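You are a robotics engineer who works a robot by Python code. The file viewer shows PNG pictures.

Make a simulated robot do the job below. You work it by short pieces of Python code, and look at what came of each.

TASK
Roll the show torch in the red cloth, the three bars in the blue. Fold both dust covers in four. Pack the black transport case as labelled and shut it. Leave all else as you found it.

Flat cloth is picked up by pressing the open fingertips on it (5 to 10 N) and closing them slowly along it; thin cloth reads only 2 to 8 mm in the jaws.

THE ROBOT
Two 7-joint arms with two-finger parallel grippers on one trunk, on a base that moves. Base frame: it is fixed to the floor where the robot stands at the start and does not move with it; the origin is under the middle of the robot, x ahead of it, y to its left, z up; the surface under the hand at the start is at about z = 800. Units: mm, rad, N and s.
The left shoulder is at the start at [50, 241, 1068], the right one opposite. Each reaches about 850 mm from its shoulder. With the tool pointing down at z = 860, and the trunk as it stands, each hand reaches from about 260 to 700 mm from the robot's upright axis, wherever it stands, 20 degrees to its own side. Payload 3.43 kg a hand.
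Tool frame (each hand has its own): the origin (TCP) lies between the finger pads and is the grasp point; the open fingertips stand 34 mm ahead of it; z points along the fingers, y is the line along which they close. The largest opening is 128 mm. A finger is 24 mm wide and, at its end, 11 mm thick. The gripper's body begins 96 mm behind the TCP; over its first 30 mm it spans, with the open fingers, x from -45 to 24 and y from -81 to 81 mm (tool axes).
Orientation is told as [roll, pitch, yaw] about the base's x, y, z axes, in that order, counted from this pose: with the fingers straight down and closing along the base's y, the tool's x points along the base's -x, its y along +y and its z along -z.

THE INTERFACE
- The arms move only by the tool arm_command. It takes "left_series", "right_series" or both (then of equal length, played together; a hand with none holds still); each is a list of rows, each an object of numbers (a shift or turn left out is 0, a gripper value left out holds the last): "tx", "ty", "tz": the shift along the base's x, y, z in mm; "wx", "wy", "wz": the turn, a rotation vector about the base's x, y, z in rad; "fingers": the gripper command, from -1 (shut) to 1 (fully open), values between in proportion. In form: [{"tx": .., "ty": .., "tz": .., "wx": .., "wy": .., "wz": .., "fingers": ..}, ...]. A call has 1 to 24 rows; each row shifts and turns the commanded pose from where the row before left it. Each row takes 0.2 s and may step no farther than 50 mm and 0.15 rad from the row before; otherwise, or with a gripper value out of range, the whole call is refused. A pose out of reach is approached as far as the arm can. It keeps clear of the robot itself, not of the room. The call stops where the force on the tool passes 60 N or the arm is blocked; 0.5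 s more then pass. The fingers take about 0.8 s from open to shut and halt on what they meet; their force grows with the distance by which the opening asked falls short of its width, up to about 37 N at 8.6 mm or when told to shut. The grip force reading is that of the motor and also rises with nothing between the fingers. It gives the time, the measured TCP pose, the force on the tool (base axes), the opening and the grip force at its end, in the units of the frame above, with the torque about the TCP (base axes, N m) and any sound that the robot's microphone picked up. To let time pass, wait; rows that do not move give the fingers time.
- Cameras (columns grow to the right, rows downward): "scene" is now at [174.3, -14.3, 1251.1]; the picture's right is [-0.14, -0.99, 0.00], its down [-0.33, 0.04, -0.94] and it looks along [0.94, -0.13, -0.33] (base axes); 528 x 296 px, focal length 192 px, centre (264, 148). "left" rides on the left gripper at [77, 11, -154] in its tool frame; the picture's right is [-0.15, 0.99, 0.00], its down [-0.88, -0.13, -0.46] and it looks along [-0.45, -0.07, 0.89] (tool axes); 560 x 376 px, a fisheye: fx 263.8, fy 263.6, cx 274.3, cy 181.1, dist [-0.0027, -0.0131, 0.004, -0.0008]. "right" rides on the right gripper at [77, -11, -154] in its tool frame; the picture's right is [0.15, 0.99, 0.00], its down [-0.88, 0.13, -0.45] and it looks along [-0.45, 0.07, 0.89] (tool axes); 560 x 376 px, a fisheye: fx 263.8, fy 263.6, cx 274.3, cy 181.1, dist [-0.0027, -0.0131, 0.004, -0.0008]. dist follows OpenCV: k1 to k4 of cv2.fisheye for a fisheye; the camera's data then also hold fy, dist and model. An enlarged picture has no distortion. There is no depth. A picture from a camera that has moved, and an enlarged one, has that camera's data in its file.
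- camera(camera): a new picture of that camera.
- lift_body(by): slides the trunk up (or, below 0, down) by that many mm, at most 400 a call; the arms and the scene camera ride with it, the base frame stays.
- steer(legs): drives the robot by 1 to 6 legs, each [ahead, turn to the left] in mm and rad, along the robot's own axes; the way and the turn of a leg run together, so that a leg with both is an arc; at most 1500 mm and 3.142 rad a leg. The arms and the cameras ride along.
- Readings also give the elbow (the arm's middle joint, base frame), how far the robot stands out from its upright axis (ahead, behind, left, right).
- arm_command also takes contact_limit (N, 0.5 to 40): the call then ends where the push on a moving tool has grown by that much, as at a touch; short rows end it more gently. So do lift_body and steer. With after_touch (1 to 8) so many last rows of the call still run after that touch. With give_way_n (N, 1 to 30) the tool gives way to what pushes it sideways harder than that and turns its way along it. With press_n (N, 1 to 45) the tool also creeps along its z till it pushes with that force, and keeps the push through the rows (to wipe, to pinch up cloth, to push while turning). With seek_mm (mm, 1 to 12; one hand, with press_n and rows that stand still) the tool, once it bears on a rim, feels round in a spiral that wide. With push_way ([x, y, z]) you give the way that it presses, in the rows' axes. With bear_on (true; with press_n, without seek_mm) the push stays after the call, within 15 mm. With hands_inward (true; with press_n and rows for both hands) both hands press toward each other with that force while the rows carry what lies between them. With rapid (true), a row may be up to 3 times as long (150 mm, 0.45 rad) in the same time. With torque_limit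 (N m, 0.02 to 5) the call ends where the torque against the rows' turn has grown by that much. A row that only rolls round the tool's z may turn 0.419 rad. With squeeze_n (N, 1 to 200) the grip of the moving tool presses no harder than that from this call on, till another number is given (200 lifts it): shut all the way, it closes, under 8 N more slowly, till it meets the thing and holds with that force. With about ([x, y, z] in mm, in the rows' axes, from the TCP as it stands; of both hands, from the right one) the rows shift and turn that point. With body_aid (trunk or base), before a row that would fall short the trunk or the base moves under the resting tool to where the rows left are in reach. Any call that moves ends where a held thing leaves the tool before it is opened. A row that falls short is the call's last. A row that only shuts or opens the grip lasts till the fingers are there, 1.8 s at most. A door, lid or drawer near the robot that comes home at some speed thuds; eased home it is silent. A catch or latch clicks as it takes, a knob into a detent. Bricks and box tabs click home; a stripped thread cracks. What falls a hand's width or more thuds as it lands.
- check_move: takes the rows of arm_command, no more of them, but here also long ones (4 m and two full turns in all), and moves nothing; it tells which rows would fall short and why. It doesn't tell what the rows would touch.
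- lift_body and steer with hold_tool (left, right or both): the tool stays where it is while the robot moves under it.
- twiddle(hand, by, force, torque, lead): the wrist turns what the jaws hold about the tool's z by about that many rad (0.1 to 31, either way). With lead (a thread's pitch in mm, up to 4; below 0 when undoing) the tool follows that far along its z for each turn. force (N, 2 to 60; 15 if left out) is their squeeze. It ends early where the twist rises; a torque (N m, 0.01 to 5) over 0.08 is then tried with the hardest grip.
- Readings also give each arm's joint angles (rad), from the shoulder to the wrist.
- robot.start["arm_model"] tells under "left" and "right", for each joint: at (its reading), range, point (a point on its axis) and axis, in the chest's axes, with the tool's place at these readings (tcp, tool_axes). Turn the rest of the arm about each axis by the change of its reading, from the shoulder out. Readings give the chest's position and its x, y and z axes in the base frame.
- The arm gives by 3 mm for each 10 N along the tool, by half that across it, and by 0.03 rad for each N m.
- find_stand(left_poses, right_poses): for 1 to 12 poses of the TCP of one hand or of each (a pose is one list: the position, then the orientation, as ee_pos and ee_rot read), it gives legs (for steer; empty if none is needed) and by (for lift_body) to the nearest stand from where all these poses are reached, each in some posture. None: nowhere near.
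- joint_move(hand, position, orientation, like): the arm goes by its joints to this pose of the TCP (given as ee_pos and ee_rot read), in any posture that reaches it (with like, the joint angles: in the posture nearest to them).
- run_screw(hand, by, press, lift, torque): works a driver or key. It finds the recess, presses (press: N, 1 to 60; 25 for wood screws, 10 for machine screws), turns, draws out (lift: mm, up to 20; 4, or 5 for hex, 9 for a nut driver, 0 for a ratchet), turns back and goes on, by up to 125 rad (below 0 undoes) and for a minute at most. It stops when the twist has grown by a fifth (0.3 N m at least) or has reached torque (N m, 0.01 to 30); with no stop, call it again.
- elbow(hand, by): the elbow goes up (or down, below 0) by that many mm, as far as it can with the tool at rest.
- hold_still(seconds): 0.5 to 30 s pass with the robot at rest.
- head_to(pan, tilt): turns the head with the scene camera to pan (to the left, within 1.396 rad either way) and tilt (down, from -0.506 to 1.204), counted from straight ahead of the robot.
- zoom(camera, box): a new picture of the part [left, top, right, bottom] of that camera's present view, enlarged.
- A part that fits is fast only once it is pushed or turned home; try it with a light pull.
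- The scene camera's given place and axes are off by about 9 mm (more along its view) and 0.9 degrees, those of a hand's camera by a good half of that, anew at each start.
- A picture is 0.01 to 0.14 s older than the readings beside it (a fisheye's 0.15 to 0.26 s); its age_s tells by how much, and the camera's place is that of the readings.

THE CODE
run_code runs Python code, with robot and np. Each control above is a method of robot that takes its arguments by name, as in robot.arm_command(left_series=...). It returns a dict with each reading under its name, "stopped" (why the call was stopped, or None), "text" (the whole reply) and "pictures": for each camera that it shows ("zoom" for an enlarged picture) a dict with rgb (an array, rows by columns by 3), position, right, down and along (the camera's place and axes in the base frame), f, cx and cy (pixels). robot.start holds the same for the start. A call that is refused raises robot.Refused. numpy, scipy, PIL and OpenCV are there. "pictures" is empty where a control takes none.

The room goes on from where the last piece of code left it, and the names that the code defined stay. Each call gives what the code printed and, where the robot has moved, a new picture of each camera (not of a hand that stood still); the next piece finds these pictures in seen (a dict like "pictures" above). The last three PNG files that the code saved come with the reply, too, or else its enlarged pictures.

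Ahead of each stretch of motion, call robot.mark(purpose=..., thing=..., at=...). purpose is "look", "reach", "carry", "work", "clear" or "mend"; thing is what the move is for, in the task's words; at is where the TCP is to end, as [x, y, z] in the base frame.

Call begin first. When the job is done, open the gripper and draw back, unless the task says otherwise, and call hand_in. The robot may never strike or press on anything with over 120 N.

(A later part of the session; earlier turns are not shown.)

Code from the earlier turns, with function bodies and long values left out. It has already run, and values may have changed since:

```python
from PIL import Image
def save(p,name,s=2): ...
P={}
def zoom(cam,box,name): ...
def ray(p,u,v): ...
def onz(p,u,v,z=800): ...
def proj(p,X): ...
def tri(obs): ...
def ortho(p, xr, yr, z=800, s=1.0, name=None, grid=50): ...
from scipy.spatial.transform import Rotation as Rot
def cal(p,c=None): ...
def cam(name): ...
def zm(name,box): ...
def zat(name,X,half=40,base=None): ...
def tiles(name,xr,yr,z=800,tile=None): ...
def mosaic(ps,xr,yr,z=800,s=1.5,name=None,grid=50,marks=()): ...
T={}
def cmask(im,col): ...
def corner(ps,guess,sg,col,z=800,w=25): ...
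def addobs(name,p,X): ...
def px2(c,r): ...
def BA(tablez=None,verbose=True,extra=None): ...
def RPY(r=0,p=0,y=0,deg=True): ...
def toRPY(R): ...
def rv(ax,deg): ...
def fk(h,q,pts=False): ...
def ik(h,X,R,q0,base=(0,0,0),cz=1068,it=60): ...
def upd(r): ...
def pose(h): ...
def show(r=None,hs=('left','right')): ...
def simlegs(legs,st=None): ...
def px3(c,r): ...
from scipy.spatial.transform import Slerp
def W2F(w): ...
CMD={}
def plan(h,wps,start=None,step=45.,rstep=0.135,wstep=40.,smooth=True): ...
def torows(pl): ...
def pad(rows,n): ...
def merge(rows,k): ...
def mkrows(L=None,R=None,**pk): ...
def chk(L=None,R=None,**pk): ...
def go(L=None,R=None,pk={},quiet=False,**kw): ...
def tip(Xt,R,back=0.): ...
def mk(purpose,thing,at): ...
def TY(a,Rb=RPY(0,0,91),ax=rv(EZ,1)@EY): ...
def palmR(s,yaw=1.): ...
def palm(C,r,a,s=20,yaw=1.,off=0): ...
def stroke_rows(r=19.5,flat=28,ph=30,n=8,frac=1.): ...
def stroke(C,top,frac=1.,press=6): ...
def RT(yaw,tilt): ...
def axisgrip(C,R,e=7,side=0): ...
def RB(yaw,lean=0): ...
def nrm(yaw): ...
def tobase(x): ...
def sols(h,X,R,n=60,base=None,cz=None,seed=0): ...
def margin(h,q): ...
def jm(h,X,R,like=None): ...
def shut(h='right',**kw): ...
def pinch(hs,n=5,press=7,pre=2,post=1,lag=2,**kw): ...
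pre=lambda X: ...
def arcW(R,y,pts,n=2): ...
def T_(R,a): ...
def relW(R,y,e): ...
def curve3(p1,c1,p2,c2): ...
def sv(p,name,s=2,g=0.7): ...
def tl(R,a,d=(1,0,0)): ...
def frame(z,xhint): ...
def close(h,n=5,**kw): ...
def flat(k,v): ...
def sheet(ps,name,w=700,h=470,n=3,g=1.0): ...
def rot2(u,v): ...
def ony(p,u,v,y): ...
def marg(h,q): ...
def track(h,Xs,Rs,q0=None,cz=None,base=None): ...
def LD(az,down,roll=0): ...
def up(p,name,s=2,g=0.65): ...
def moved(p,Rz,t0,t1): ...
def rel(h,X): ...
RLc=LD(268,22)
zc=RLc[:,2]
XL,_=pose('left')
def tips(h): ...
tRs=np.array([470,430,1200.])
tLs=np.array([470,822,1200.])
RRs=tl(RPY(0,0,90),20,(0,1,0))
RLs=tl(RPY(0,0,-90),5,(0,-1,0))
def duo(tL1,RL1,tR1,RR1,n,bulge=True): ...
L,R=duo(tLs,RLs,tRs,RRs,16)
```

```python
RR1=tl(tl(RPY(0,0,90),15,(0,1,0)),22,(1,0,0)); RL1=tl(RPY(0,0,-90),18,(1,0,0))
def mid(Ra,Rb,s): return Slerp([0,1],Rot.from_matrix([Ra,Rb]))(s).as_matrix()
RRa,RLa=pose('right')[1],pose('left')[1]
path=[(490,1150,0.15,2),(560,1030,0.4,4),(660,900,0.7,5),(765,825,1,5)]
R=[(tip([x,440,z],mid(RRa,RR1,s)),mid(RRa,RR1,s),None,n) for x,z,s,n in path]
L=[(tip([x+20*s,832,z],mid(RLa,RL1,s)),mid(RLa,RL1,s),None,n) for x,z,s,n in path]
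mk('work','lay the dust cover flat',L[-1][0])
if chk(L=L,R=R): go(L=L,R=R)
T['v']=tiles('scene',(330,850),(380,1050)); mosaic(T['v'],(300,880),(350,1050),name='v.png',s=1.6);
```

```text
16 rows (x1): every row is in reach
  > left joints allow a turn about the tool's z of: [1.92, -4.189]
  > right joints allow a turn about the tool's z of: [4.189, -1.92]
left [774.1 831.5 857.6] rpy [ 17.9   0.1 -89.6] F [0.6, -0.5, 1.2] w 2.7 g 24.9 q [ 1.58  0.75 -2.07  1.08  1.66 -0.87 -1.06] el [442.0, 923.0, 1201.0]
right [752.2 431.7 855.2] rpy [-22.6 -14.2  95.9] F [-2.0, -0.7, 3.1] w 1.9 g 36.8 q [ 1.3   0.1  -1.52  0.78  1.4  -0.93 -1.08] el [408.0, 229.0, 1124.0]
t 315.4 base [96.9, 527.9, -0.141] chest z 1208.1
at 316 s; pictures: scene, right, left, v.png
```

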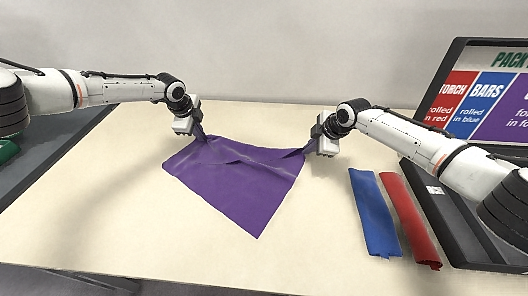

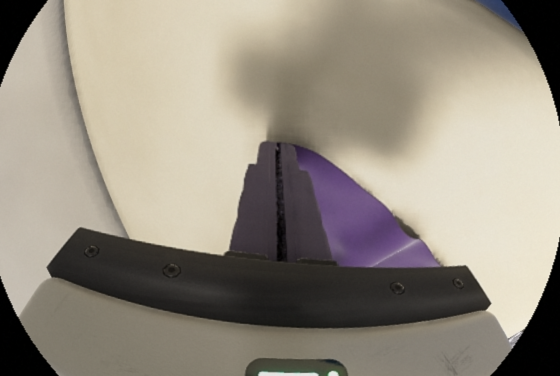

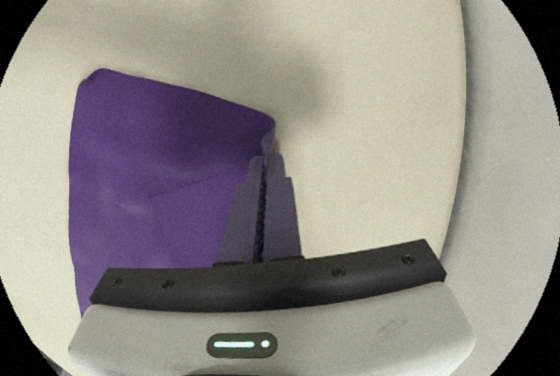

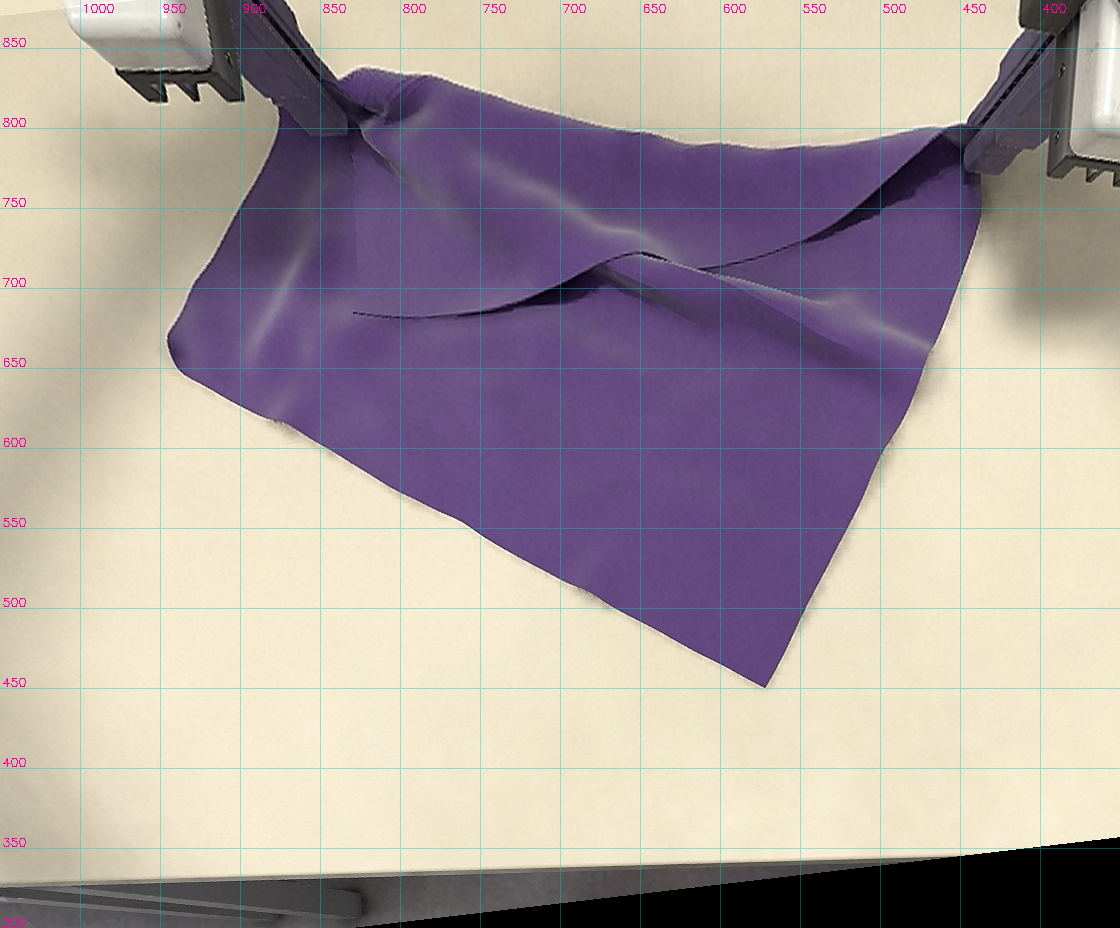

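```python
P['n0']=zat('left',[655,940,802],45); sv(P['n0'],'n0.png',2,0.6)
P['n1']=zat('scene',[655,940,802],14); sv(P['n1'],'n1.png',2,0.6)
```

```text
at 316 s; pictures: n0.png, n1.png
```

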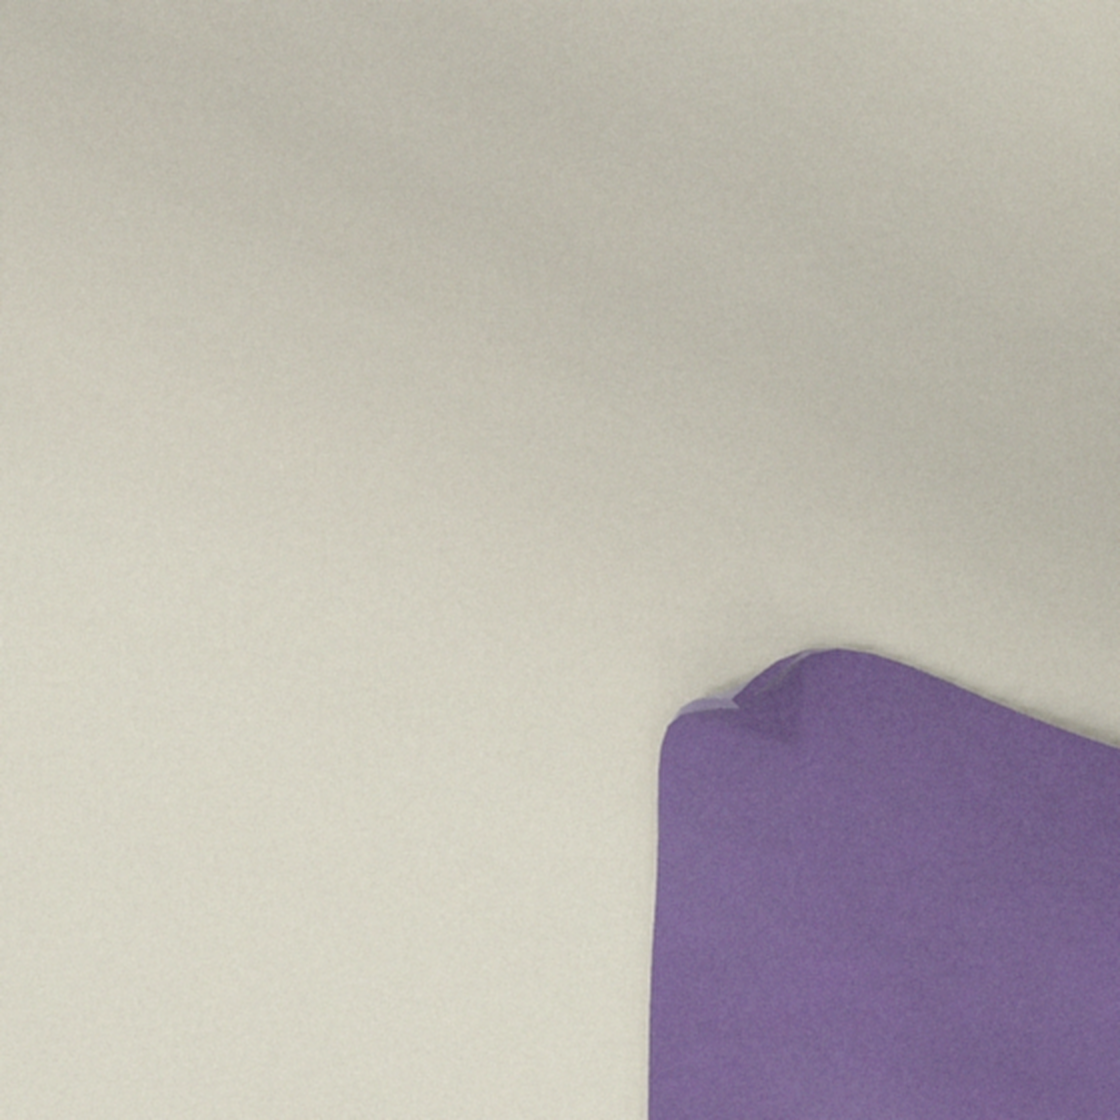

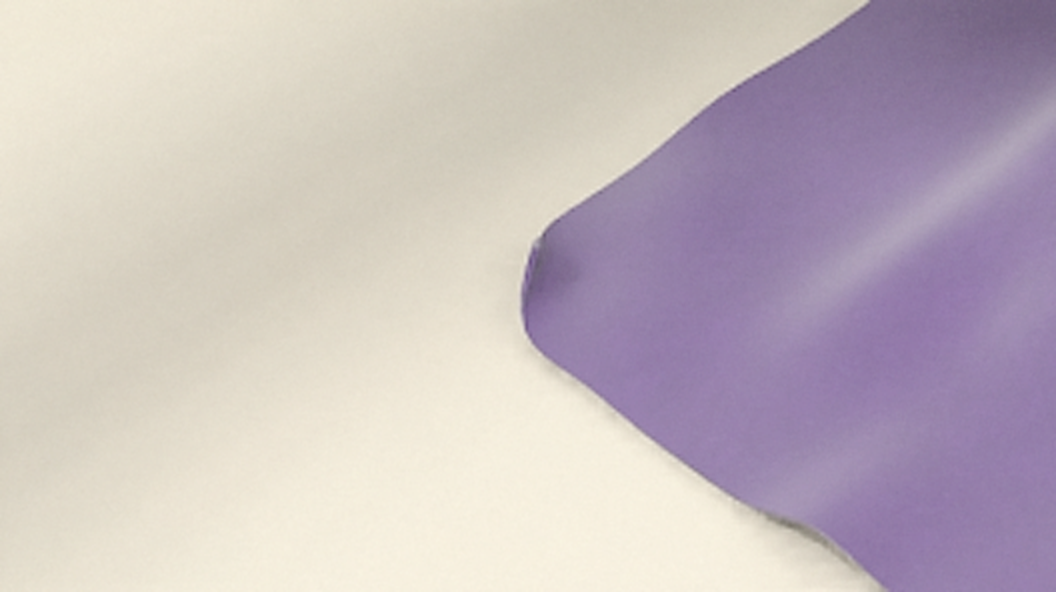

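```python
e=np.array([0.476,0.879,0]); n=np.array([0.879,-0.476,0])
Sc=np.array([451,572,800.]); Qc=np.array([657,952,800.])
RRp=RPY(0,0,61.6); RLp=RPY(0,0,-118.4)
pR=Sc+23*n+20*e; pL=Qc+23*n-24*e
XL,RLa=pose('left'); XR,RRa=pose('right')
L=[(None,None,36,2),(XL+[-5,15,55],RLa,36,2),(tip(pL+[0,0,45],RLp),RLp,30,6)]
R=[(None,None,36,2),(XR+[-10,-15,55],RRa,36,2),(tip(pR+[0,0,45],RRp),RRp,30,8)]
mk('reach','corners of the dust cover',R[-1][0])
if chk(L=L,R=R): go(L=L,R=R)
T['v']=tiles('scene',(400,850),(400,1000)); mosaic(T['v'],(350,880),(380,1020),name='v.png',s=1.7,marks=[pR,pL]);
T['vl']=tiles('left',(590,760),(860,1000)); mosaic(T['vl'],(580,760),(850,1010),name='vl.png',s=5,grid=20,marks=[pL]);
T['vr']=tiles('right',(420,560),(520,660)); mosaic(T['vr'],(410,570),(510,670),name='vr.png',s=5,grid=20,marks=[pR]);
```

```text
12 rows (x1): every row is in reach
  > left joints allow a turn about the tool's z of: [1.222, -4.712]
  > right joints allow a turn about the tool's z of: [2.967, -3.316]
left [666.4 920.2 879. ] rpy [ 0.000e+00 -1.000e-01 -1.184e+02] F [-0.5, 0.9, 1.0] w 29.6 g 0.1 q [ 1.67  1.01 -2.05  1.22  1.77 -1.22 -1.77] el [391.0, 985.0, 1216.0]
right [480.7 578.7 879.2] rpy [-0.4  0.3 61.7] F [0.0, 0.1, 1.8] w 30.0 g 0.1 q [ 1.38 -0.09 -1.66  1.45  1.38 -1.48  0.35] el [418.0, 288.0, 1147.0]
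t 319.2 base [97.0, 527.8, -0.141] chest z 1208.0
at 319 s; pictures: scene, right, left, v.png, vl.png, vr.png
```

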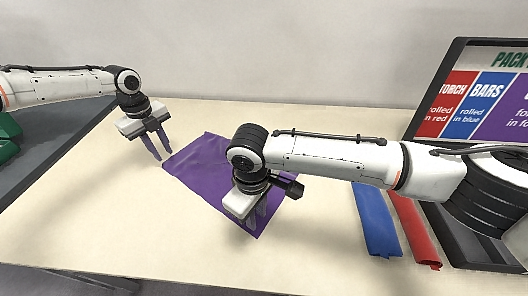

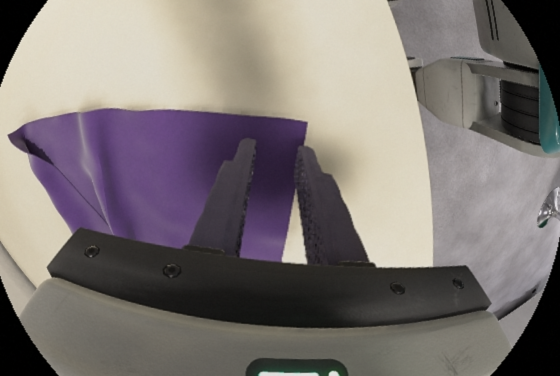

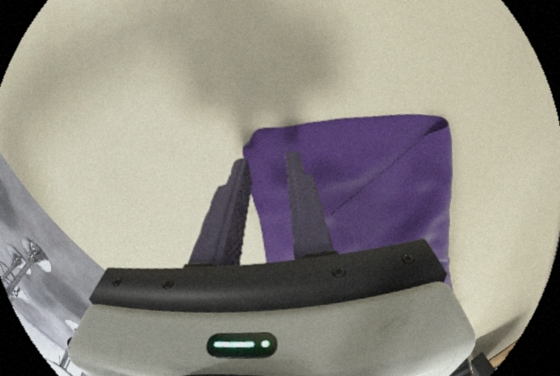

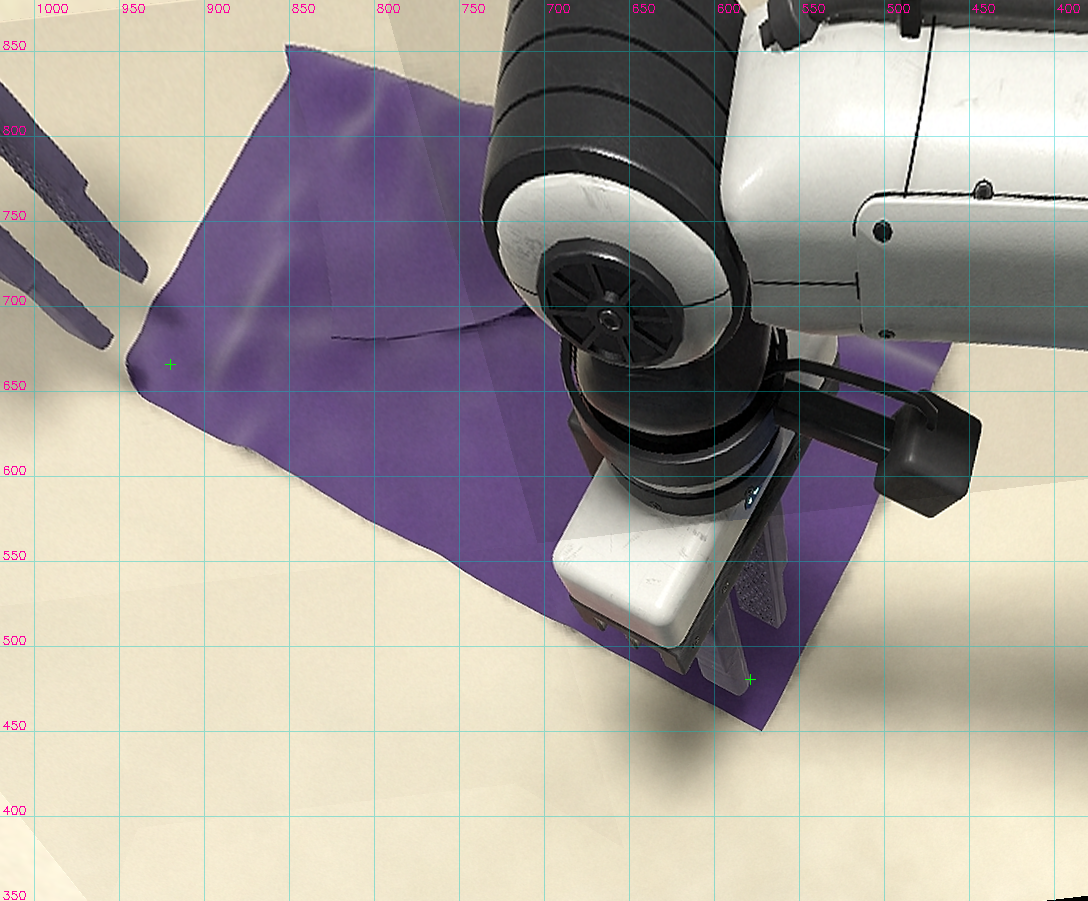

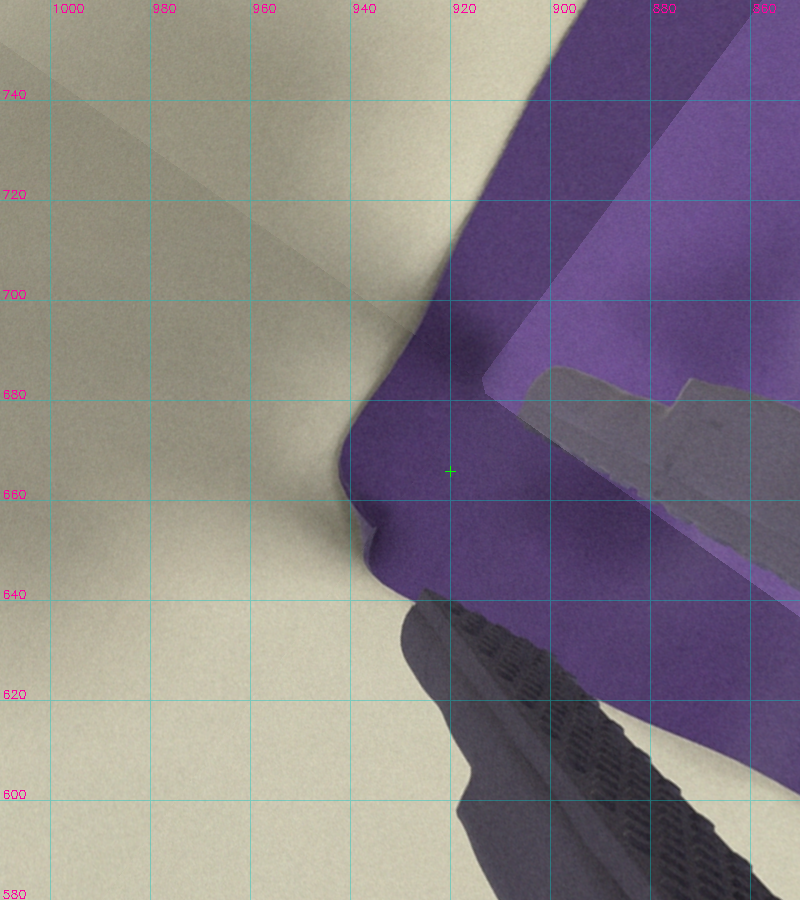

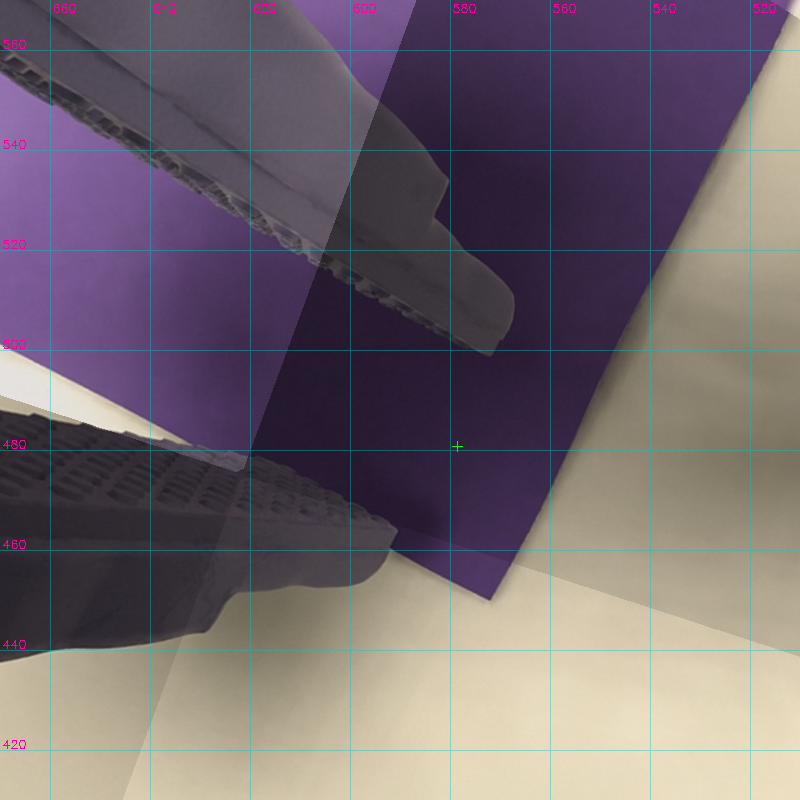

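```python
pL=pL-4*e-2*n
go(L=[(tip(pL+[0,0,14],RLp),RLp,30,1),(tip(pL+[0,0,3],RLp),RLp,30,1)],R=[(tip(pR+[0,0,14],RRp),RRp,30,1),(tip(pR+[0,0,3.5],RRp),RRp,30,1)],quiet=True)
pinch({'left':12*n[:2],'right':12*n[:2]})
P['o0']=zat('left',pL,45); P['o1']=zat('right',pR,45); sheet([P['o0'],P['o1']],'o.png',w=800,h=800,n=2,g=0.6)
```

```text
> left joints allow a turn about the tool's z of: [1.222, -4.887]
  > right joints allow a turn about the tool's z of: [2.793, -3.316]
left [672.6 911.7 835.5] rpy [ 1.000e-01  4.000e-01 -1.183e+02] F [-1.5, 1.7, 7.0] w 0.0 g 1.8 q [ 1.58  0.94 -2.09  1.14  1.8  -1.11 -1.78] el [407.0, 969.0, 1199.0]
right [490.6 573.6 836.4] rpy [ 0.3 -0.5 61.8] F [-2.7, 0.4, 9.8] w 0.0 g 1.8 q [ 1.31 -0.09 -1.72  1.38  1.34 -1.4   0.29] el [413.0, 287.0, 1126.0]
t 323.2 base [96.9, 527.9, -0.141] chest z 1207.2
at 323 s; pictures: scene, right, left, o.png
```

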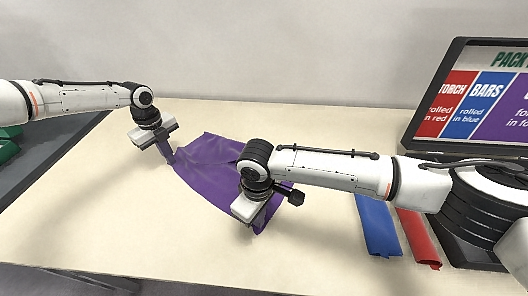

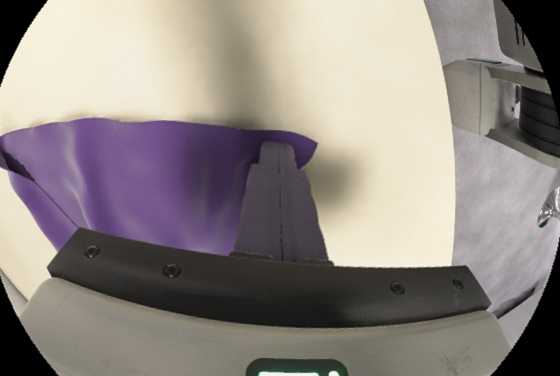

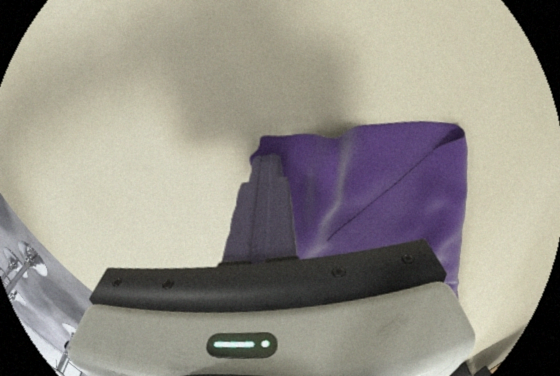

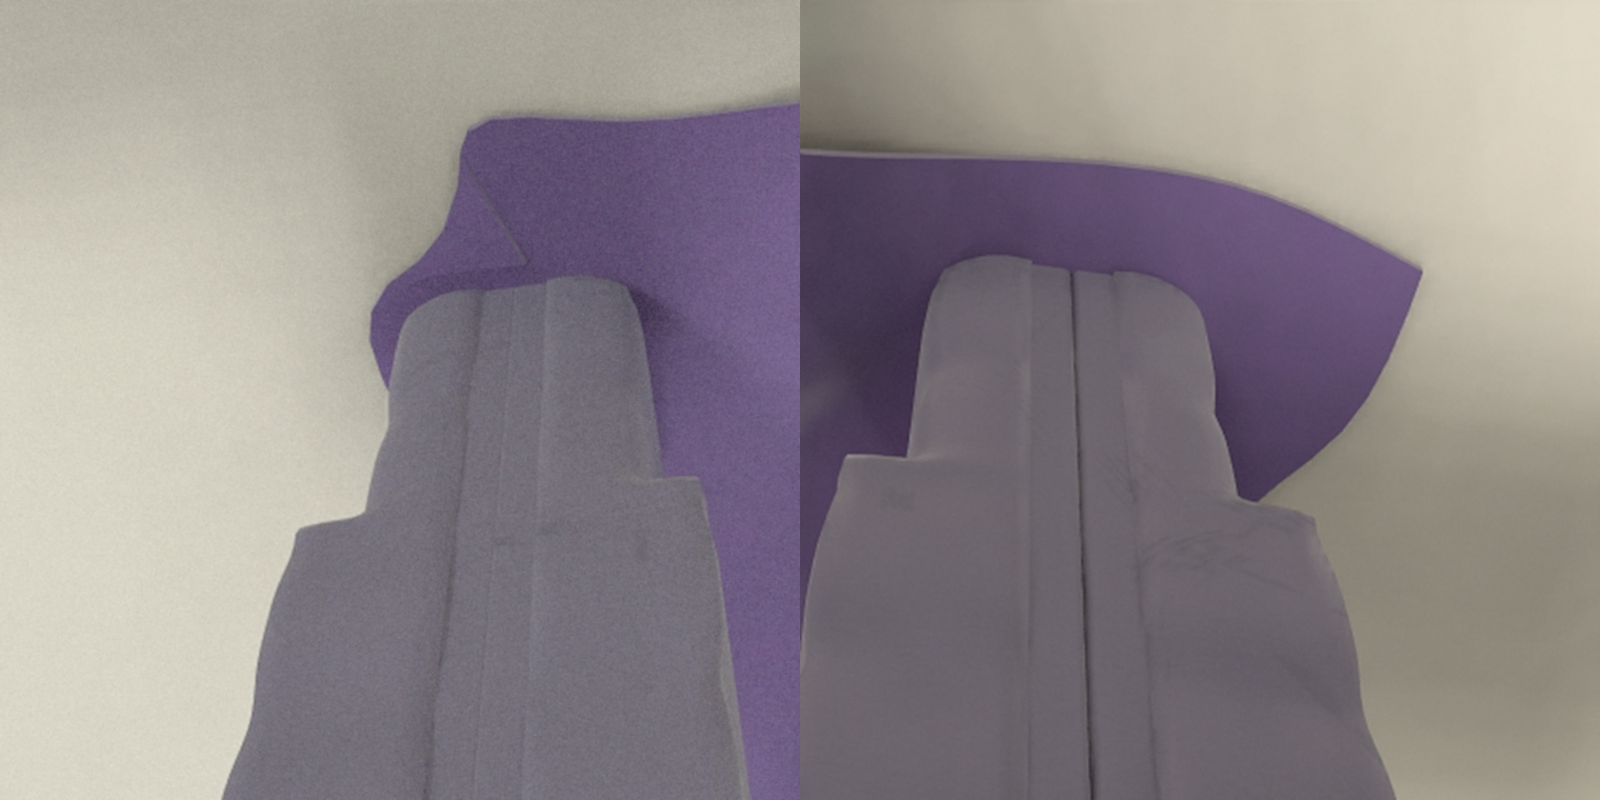

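```python
tL,tR=tips('left'),tips('right')
mk('mend','corners of the dust cover',tip(tR+[0,0,22],RRp))
go(L=[(tip(tL+[0,0,14],RLp),RLp,0,1),(tip(tL+[0,0,22]+22*n-10*e,RLp),RLp,58,2),(None,None,None,1)],R=[(tip(tR+[0,0,14],RRp),RRp,0,1),(tip(tR+[0,0,22]+3*n,RRp),RRp,58,2)])
def fmarks(h,w=None,off=(0,0,0)):
    X,R=pose(h); t=X+34*R[:,2]+np.array(off); w=CMD[h] if w is None else w
    return [t+s*(w/2+a)*R[:,1]+b*R[:,0] for s in(-1,1) for a in (0,11) for b in (-12,12)]
def two(zL=801,zR=801,hl=80,name='w.png',s=5,extra=()):
    ims=[]
    for h,z in (('left',zL),('right',zR)):
        t=tips(h); xr=(round(t[0]/10)*10-hl,round(t[0]/10)*10+hl); yr=(round(t[1]/10)*10-hl,round(t[1]/10)*10+hl)
        p=zat(h,[t[0],t[1],z],95); mosaic([p],xr,yr,z=z,name='tmp.png',s=s,grid=20,marks=fmarks(h)+list(extra)); ims.append(np.asarray(Image.open('tmp.png')))
    Image.fromarray((255*(np.concatenate(ims,1)/255.)**0.7).astype(np.uint8)).save(name)
two()
```

```text
> left joints allow a turn about the tool's z of: [1.222, -4.887]
  > right joints allow a turn about the tool's z of: [2.793, -3.316]
left [687.7 892.4 853.3] rpy [   0.    -0.3 -118.8] F [-0.6, 0.1, -0.7] w 57.8 g 0.0 q [ 1.59  0.88 -2.05  1.1   1.81 -1.17 -1.78] el [417.0, 957.0, 1203.0]
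right [494.7 571.9 855.5] rpy [-0.3  0.3 61.4] F [-0.6, 0.4, -0.1] w 58.1 g 0.0 q [ 1.35 -0.09 -1.69  1.39  1.36 -1.44  0.3 ] el [416.0, 287.0, 1137.0]
t 324.5 base [96.9, 527.9, -0.141] chest z 1207.1
at 324 s; pictures: scene, right, left, tmp.png, w.png
```

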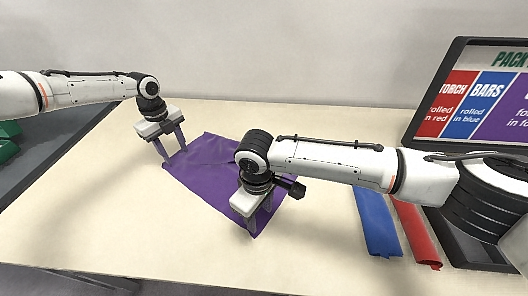

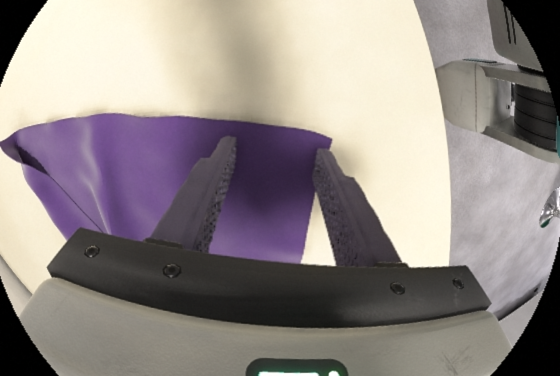

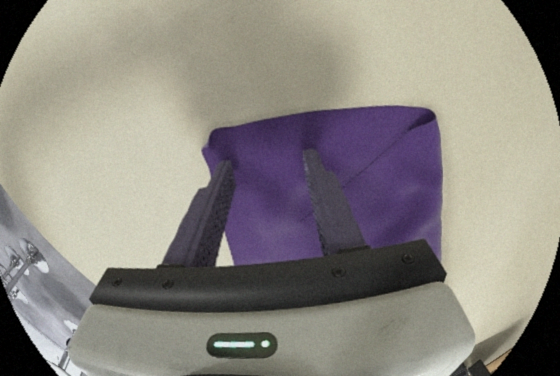

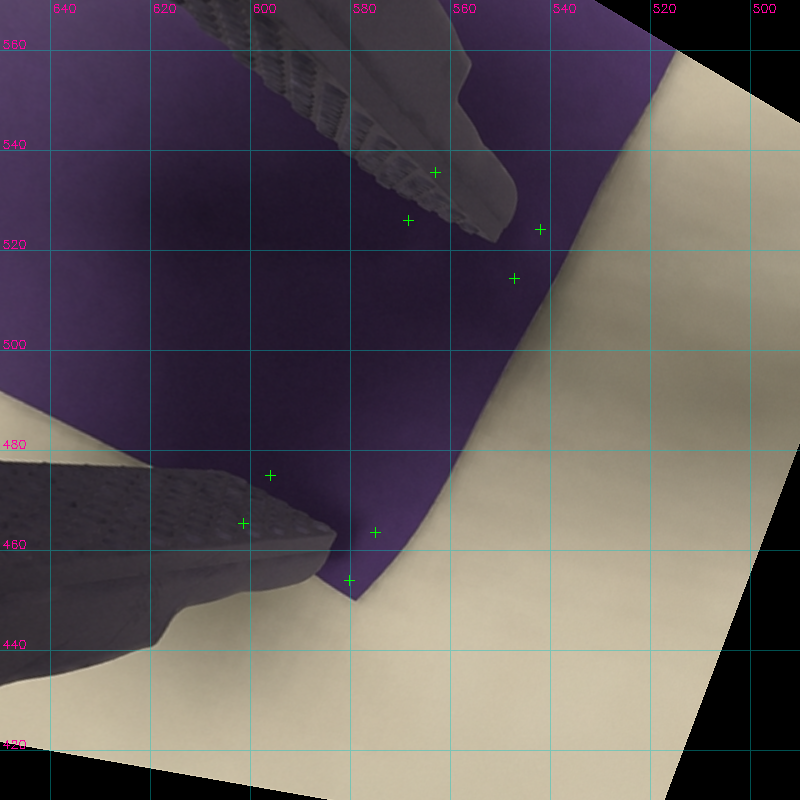

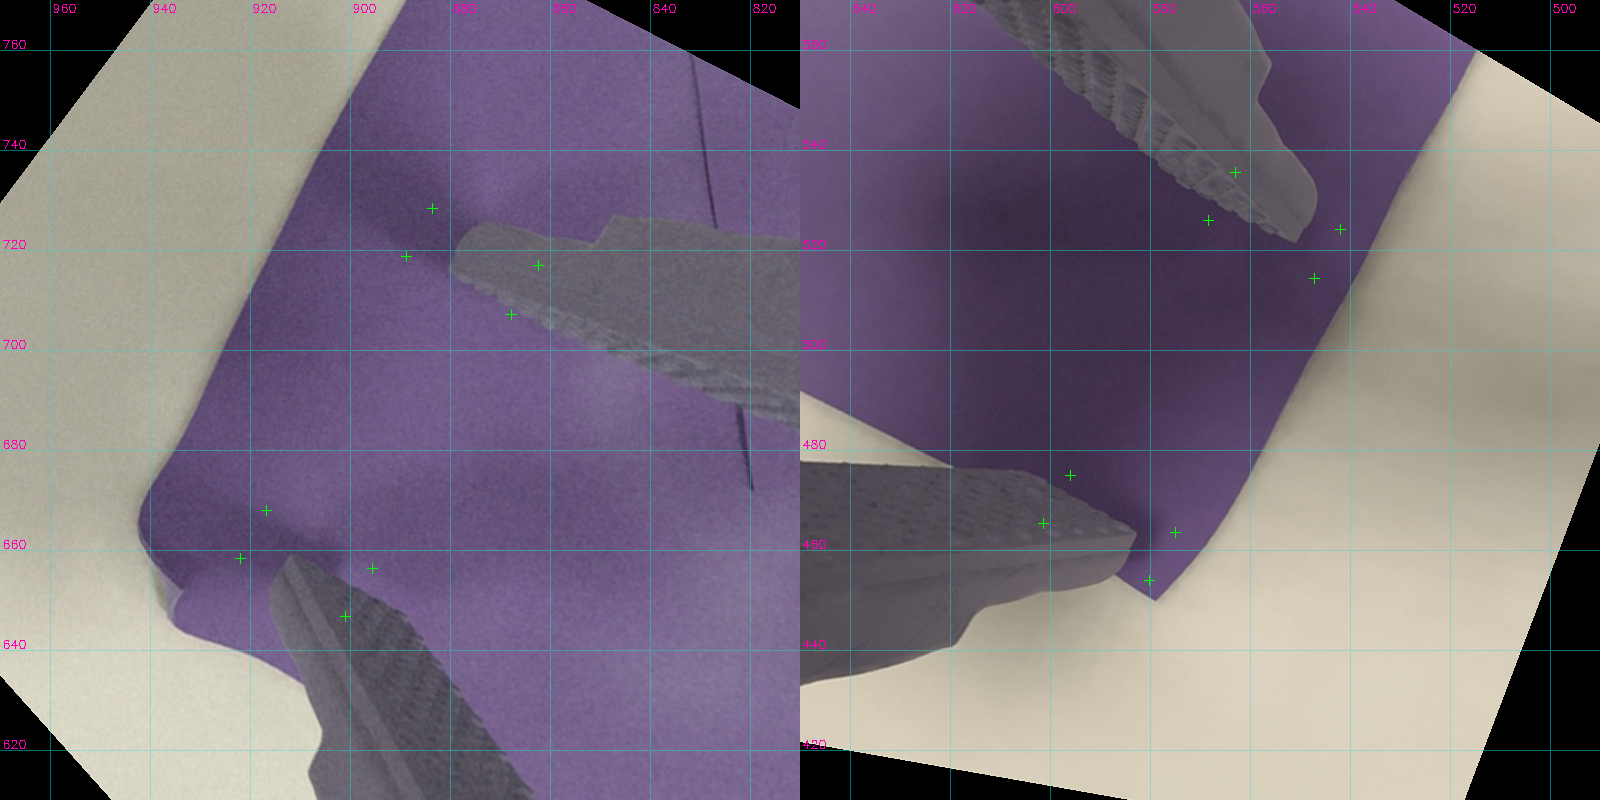

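```python
tL,tR=tips('left'),tips('right')
pL=np.r_[(tL-8*n+3*e)[:2],800]; pR=np.r_[(tR-1*n+3*e)[:2],800]
mk('reach','corners of the dust cover',tip(pR+[0,0,2],RRp))
go(L=[(tip(pL+[0,0,10],RLp),RLp,58,1),(tip(pL+[0,0,2.5],RLp),RLp,58,1)],R=[(tip(pR+[0,0,10],RRp),RRp,58,1),(tip(pR+[0,0,3],RRp),RRp,58,1)],quiet=True)
pinch({'left':(0,0),'right':(0,0)},n=9,press=8,pre=3,lag=0)
P['o0']=zat('left',pL,55); P['o1']=zat('right',pR,55); sheet([P['o0'],P['o1']],'o.png',w=800,h=800,n=2,g=0.6)
```

```text
> left joints allow a turn about the tool's z of: [1.222, -4.887]
  > right joints allow a turn about the tool's z of: [2.793, -3.142]
left [682.8 898.7 835.3] rpy [ 0.000e+00  1.000e-01 -1.183e+02] F [-1.3, 2.0, 8.9] w 7.2 g 3.7 q [ 1.55  0.89 -2.04  1.09  1.79 -1.13 -1.77] el [416.0, 959.0, 1193.0]
right [495.2 574.6 836.4] rpy [ 0.  -0.1 61.6] F [-0.2, -0.6, 5.7] w 7.2 g 3.7 q [ 1.31 -0.1  -1.71  1.35  1.34 -1.41  0.28] el [413.0, 291.0, 1125.0]
t 335.0 base [96.9, 527.9, -0.141] chest z 1207.1
at 335 s; pictures: scene, right, left, o.png
```

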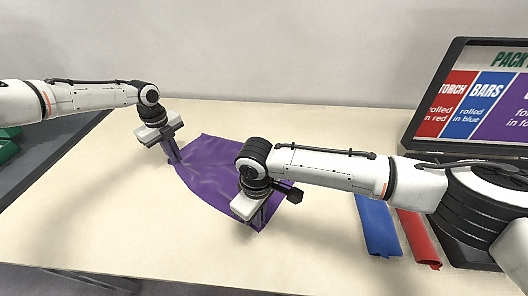

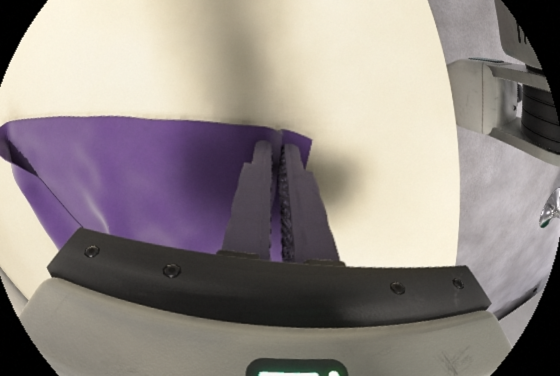

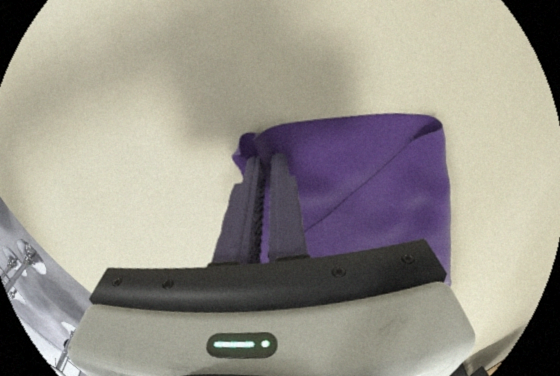

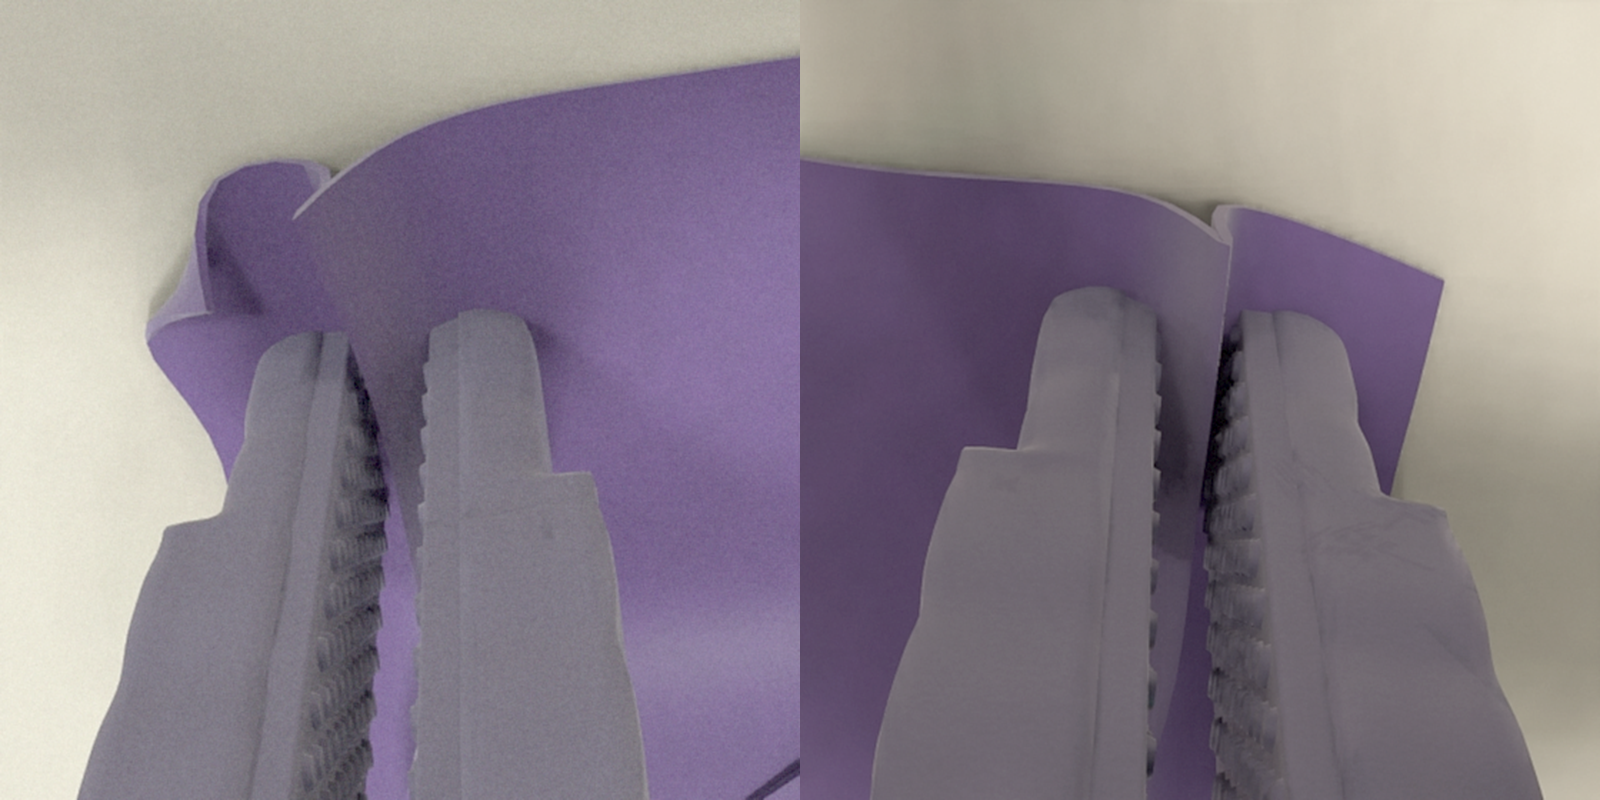

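```python
r=upd(robot.arm_command(left_series=[dict(fingers=-1)],right_series=[dict(fingers=-1)])); show(r)
print(r['text'])
```

```text
> left joints allow a turn about the tool's z of: [1.222, -4.887]
  > right joints allow a turn about the tool's z of: [2.793, -3.142]
left [682.8 898.7 835.3] rpy [ 0.000e+00  1.000e-01 -1.183e+02] F [-1.1, 2.0, 8.1] w 7.2 g 3.4 q [ 1.55  0.89 -2.04  1.09  1.79 -1.13 -1.77] el [416.0, 959.0, 1193.0]
right [495.2 574.6 836.4] rpy [ 0.  -0.1 61.6] F [-0.5, -0.6, 6.3] w 7.2 g 4.1 q [ 1.31 -0.1  -1.71  1.35  1.34 -1.41  0.28] el [413.0, 291.0, 1125.0]
t 335.3 base [97.0, 527.9, -0.141] chest z 1207.1
clock: 335.3
left_ee_pos: [682.8, 898.7, 835.3]
left_ee_rot: [0.0, 0.002, -2.065]
left_force: [-1.1, 2.0, 8.1]
left_mean force: [-1.12, 1.9, 8.22]
left_torque: [-0.11, -0.1, -0.04]
left_width: 7.2
left_grip_force: 3.4
left_joint angles: [1.548, 0.892, -2.04, 1.094, 1.794, -1.134, -1.773]
left_elbow: [416.0, 959.0, 1193.0]
right_ee_pos: [495.2, 574.6, 836.4]
right_ee_rot: [0.0, -0.002, 1.075]
right_force: [-0.5, -0.6, 6.3]
right_mean force: [-0.48, -0.65, 6.33]
right_torque: [0.13, -0.15, -0.03]
right_width: 7.2
right_grip_force: 4.1
right_joint angles: [1.307, -0.098, -1.707, 1.351, 1.337, -1.408, 0.276]
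right_elbow: [413.0, 291.0, 1125.0]
left joints allow a turn about the tool's z of: [1.222, -4.887]
right joints allow a turn about the tool's z of: [2.793, -3.142]
trunk travel left (down, up): [-379.0, 22.0]
robot x, y, heading: [97.0, 527.9, -0.141]
stands out: [600.0, 280.0, 540.0, 300.0]
chest position: [95.2, 526.0, 1207.1]
chest axes: [[0.9909, -0.1346, 0.0011], [0.1346, 0.9909, 0.0007], [-0.0011, -0.0005, 1.0]]
head pan, tilt: [0.25, 0.801]
at 335 s; pictures: scene
```

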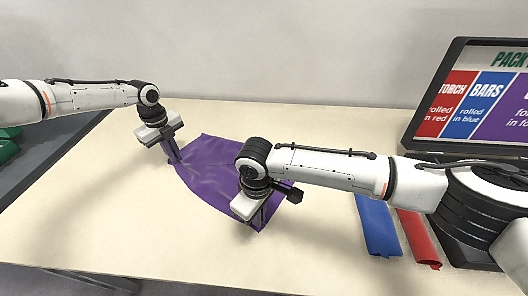

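```python
rows=[dict(fingers=W2F(12),tz=0.3),dict(fingers=-1)]
r=upd(robot.arm_command(left_series=rows,right_series=rows)); show(r)
```

```text
> left joints allow a turn about the tool's z of: [1.222, -4.887]
  > right joints allow a turn about the tool's z of: [2.793, -3.142]
left [682.9 898.8 835.2] rpy [-1.000e-01  2.000e-01 -1.183e+02] F [-0.1, 1.1, 9.8] w 2.3 g 37.0 q [ 1.54  0.89 -2.04  1.09  1.79 -1.14 -1.77] el [416.0, 958.0, 1193.0]
right [495.  574.7 836.4] rpy [ 0.  -0.2 61.6] F [0.2, 0.0, 7.9] w 2.3 g 36.9 q [ 1.31 -0.1  -1.71  1.35  1.33 -1.41  0.28] el [413.0, 290.0, 1124.0]
t 342.1 base [97.0, 527.9, -0.141] chest z 1207.2
at 342 s; pictures: scene, right, left
```

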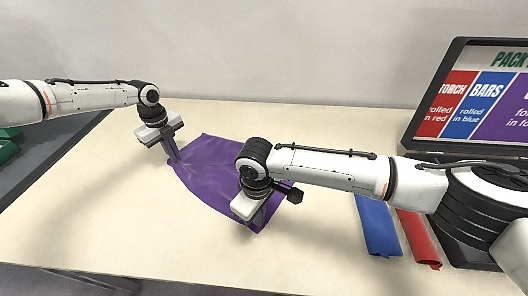

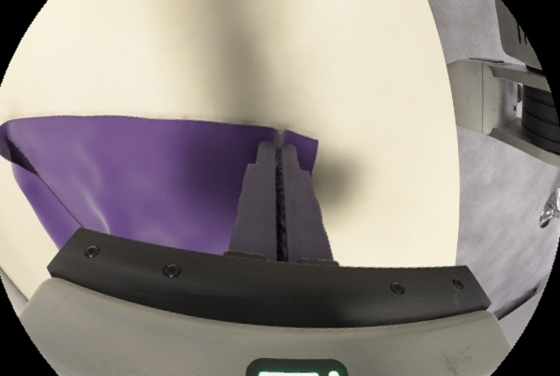

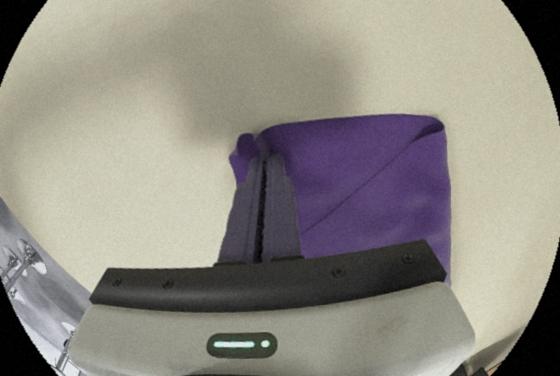

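```python
def EN(a): a=np.radians(a); return np.array([np.sin(a),np.cos(a),0]),np.array([np.cos(a),-np.sin(a),0])
for a,Cc in ((28,(555,700)),(22,(540,700))):
    e_,n_=EN(a); Cc=np.array([*Cc,800.]); print(a)
    # second fold poses: closing along e_, cameras outward along -+n
    Rl=frame([0,0,-1],-n_); Rr=frame([0,0,-1],n_)
    print(np.degrees(toRPY(Rl)).round(),np.degrees(toRPY(Rr)).round())
    chk(L=[(tip(Cc-68*n_+[0,0,30],Rl),Rl,0)],R=[(tip(Cc+68*n_+[0,0,30],Rr),Rr,0)])
    chk(L=[(tip(Cc-68*n_+[0,0,30],Rl),Rl,0),(tip(Cc-68*n_+[0,0,220],Rl),Rl,0)],R=[(tip(Cc+68*n_+[0,0,30],Rr),Rr,0),(tip(Cc+68*n_+[0,0,220],Rr),Rr,0)])
    Rl=frame([0,0,-1],e_); Rr=frame([0,0,-1],-e_)
    W=[(-70,350),(-60,300),(60,170),(175,70),(90,90),(-25,8)]
    chk(L=[(tip(Cc+187*e_+u*n_+[0,0,z],Rl),Rl,0) for u,z in W],R=[(tip(Cc-187*e_+u*n_+[0,0,z],Rr),Rr,0) for u,z in W])
```

```text
28
[  0.   0. -28.] [  0.   0. 152.]
12 rows (x1): right hand would fall short: row 6, 7, 8, 9, 10, 11, 12 (row 6: the arm would meet the robot's body; short by 13.0 mm and 0.14 rad; no clear posture reaches the last pose from here; it does with the tool turned by [0.454, -0.244, 0.0] rad about the base axes; with body_aid the robot looks for a place from which the rows are in reach)
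17 rows (x1): right hand would fall short: row 4, 5, 6, 7, 8, 9, 10, 11, 12 (row 4: the arm would meet the robot's body; short by 9.0 mm and 0.07 rad; no clear posture reaches the last pose from here; it does with the tool turned by [0.454, -0.244, 0.0] rad about the base axes; with body_aid the robot looks for a place from which the rows are in reach)
25 rows (x2): every row is in reach
22
[  0.   0. -22.] [  0.   0. 158.]
13 rows (x1): right hand would fall short: row 6, 7, 8, 9, 10, 11, 12, 13 (row 6: the arm would meet the robot's body; short by 7.0 mm and 0.07 rad; no clear posture reaches the last pose from here; it does with the tool turned by [0.489, -0.192, 0.0] rad about the base axes; with body_aid the robot looks for a place from which the rows are in reach)
18 rows (x1): right hand would fall short: row 4, 5, 6, 7, 8, 9, 10, 11, 12, 13 (row 4: the arm would meet the robot's body; short by 5.0 mm and 0.035 rad; no clear posture reaches the last pose from here; it does with the tool turned by [0.489, -0.192, 0.0] rad about the base axes; with body_aid the robot looks for a place from which the rows are in reach)
25 rows (x2): every row is in reach
at 342 s; pictures: scene
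```

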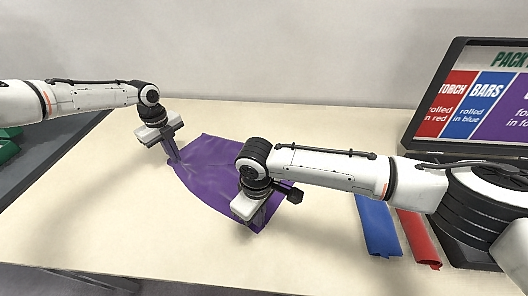

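```python
for a,Cc,ln in ((28,(560,570),0),(28,(560,570),12),(28,(560,650),12),(35,(570,600),12),(35,(570,600),20),(45,(580,600),12)):
    e_,n_=EN(a); Cc=np.array([*Cc,800.]); print(a,Cc,ln)
    Rl=tl(frame([0,0,-1],-n_),ln,n_); Rr=tl(frame([0,0,-1],n_),ln,-n_)
    chk(L=[(tip(Cc-160*n_+[0,0,60],Rl),Rl,0,10),(tip(Cc-68*n_+[0,0,3],Rl),Rl,0,3),(tip(Cc-68*n_+[0,0,220],Rl),Rl,0,6)],R=[(tip(Cc+100*n_+[0,0,60],Rr),Rr,0,10),(tip(Cc+68*n_+[0,0,3],Rr),Rr,0,3),(tip(Cc+68*n_+[0,0,220],Rr),Rr,0,6)])
```

```text
28 [560. 570. 800.] 0
21 rows (x1): every row is in reach
28 [560. 570. 800.] 12
21 rows (x1): right hand would fall short: row 11, 12 (row 11: the arm would meet the robot's body; short by 12.0 mm and 0.14 rad; no clear posture reaches the last pose from here; it does with the base 100.0 mm ahead and 0.0 to the left; it does with the tool turned by [0.227, -0.122, -0.052] rad about the base axes; with body_aid the robot looks for a place from which the rows are in reach)
28 [560. 650. 800.] 12
21 rows (x1): left hand would fall short: row 12 (row 12: joint 4 at its end (1 is at the shoulder); short by 20.0 mm and 0.122 rad; another posture of the arm reaches the last pose; with body_aid the robot looks for a place from which the rows are in reach)
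right hand would fall short: row 8, 9, 10, 11, 12, 13, 14, 15 (row 8: the arm would meet the robot's body; short by 13.0 mm and 0.14 rad; no clear posture reaches the last pose from here; it does with the base 100.0 mm ahead and 0.0 to the left; it does with the tool turned by [0.454, -0.244, -0.105] rad about the base axes; with body_aid the robot looks for a place from which the rows are in reach)
35 [570. 600. 800.] 12
20 rows (x1): right hand would fall short: row 9, 10, 11, 14 (row 9: the arm would meet the robot's body; short by 4.0 mm and 0.035 rad; no clear posture reaches the last pose from here; it does with the base 100.0 mm ahead and 0.0 to the left; it does with the tool turned by [0.209, -0.14, -0.052] rad about the base axes; with body_aid the robot looks for a place from which the rows are in reach)
35 [570. 600. 800.] 20
21 rows (x1): left hand would fall short: row 12 (row 12: joint 4 at its end (1 is at the shoulder); short by 21.0 mm and 0.105 rad; another posture of the arm reaches the last pose; with body_aid the robot looks for a place from which the rows are in reach)
right hand would fall short: row 9, 10, 11, 12 (row 9: the arm would meet the robot's body; short by 4.0 mm and 0.035 rad; no clear posture reaches the last pose from here; it does with the base 100.0 mm ahead and 0.0 to the left; it does with the tool turned by [0.401, -0.279, -0.175] rad about the base axes; with body_aid the robot looks for a place from which the rows are in reach)
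45 [580. 600. 800.] 12
19 rows (x1): right hand would fall short: row 10, 12, 13 (row 10: the arm is stretched; short by 14.0 mm and 0.122 rad; no clear posture reaches the last pose from here; it does with the base 100.0 mm ahead and 0.0 to the left; it does with the tool turned by [0.175, -0.175, -0.052] rad about the base axes; with body_aid the robot looks for a place from which the rows are in reach)
at 342 s; pictures: scene
```

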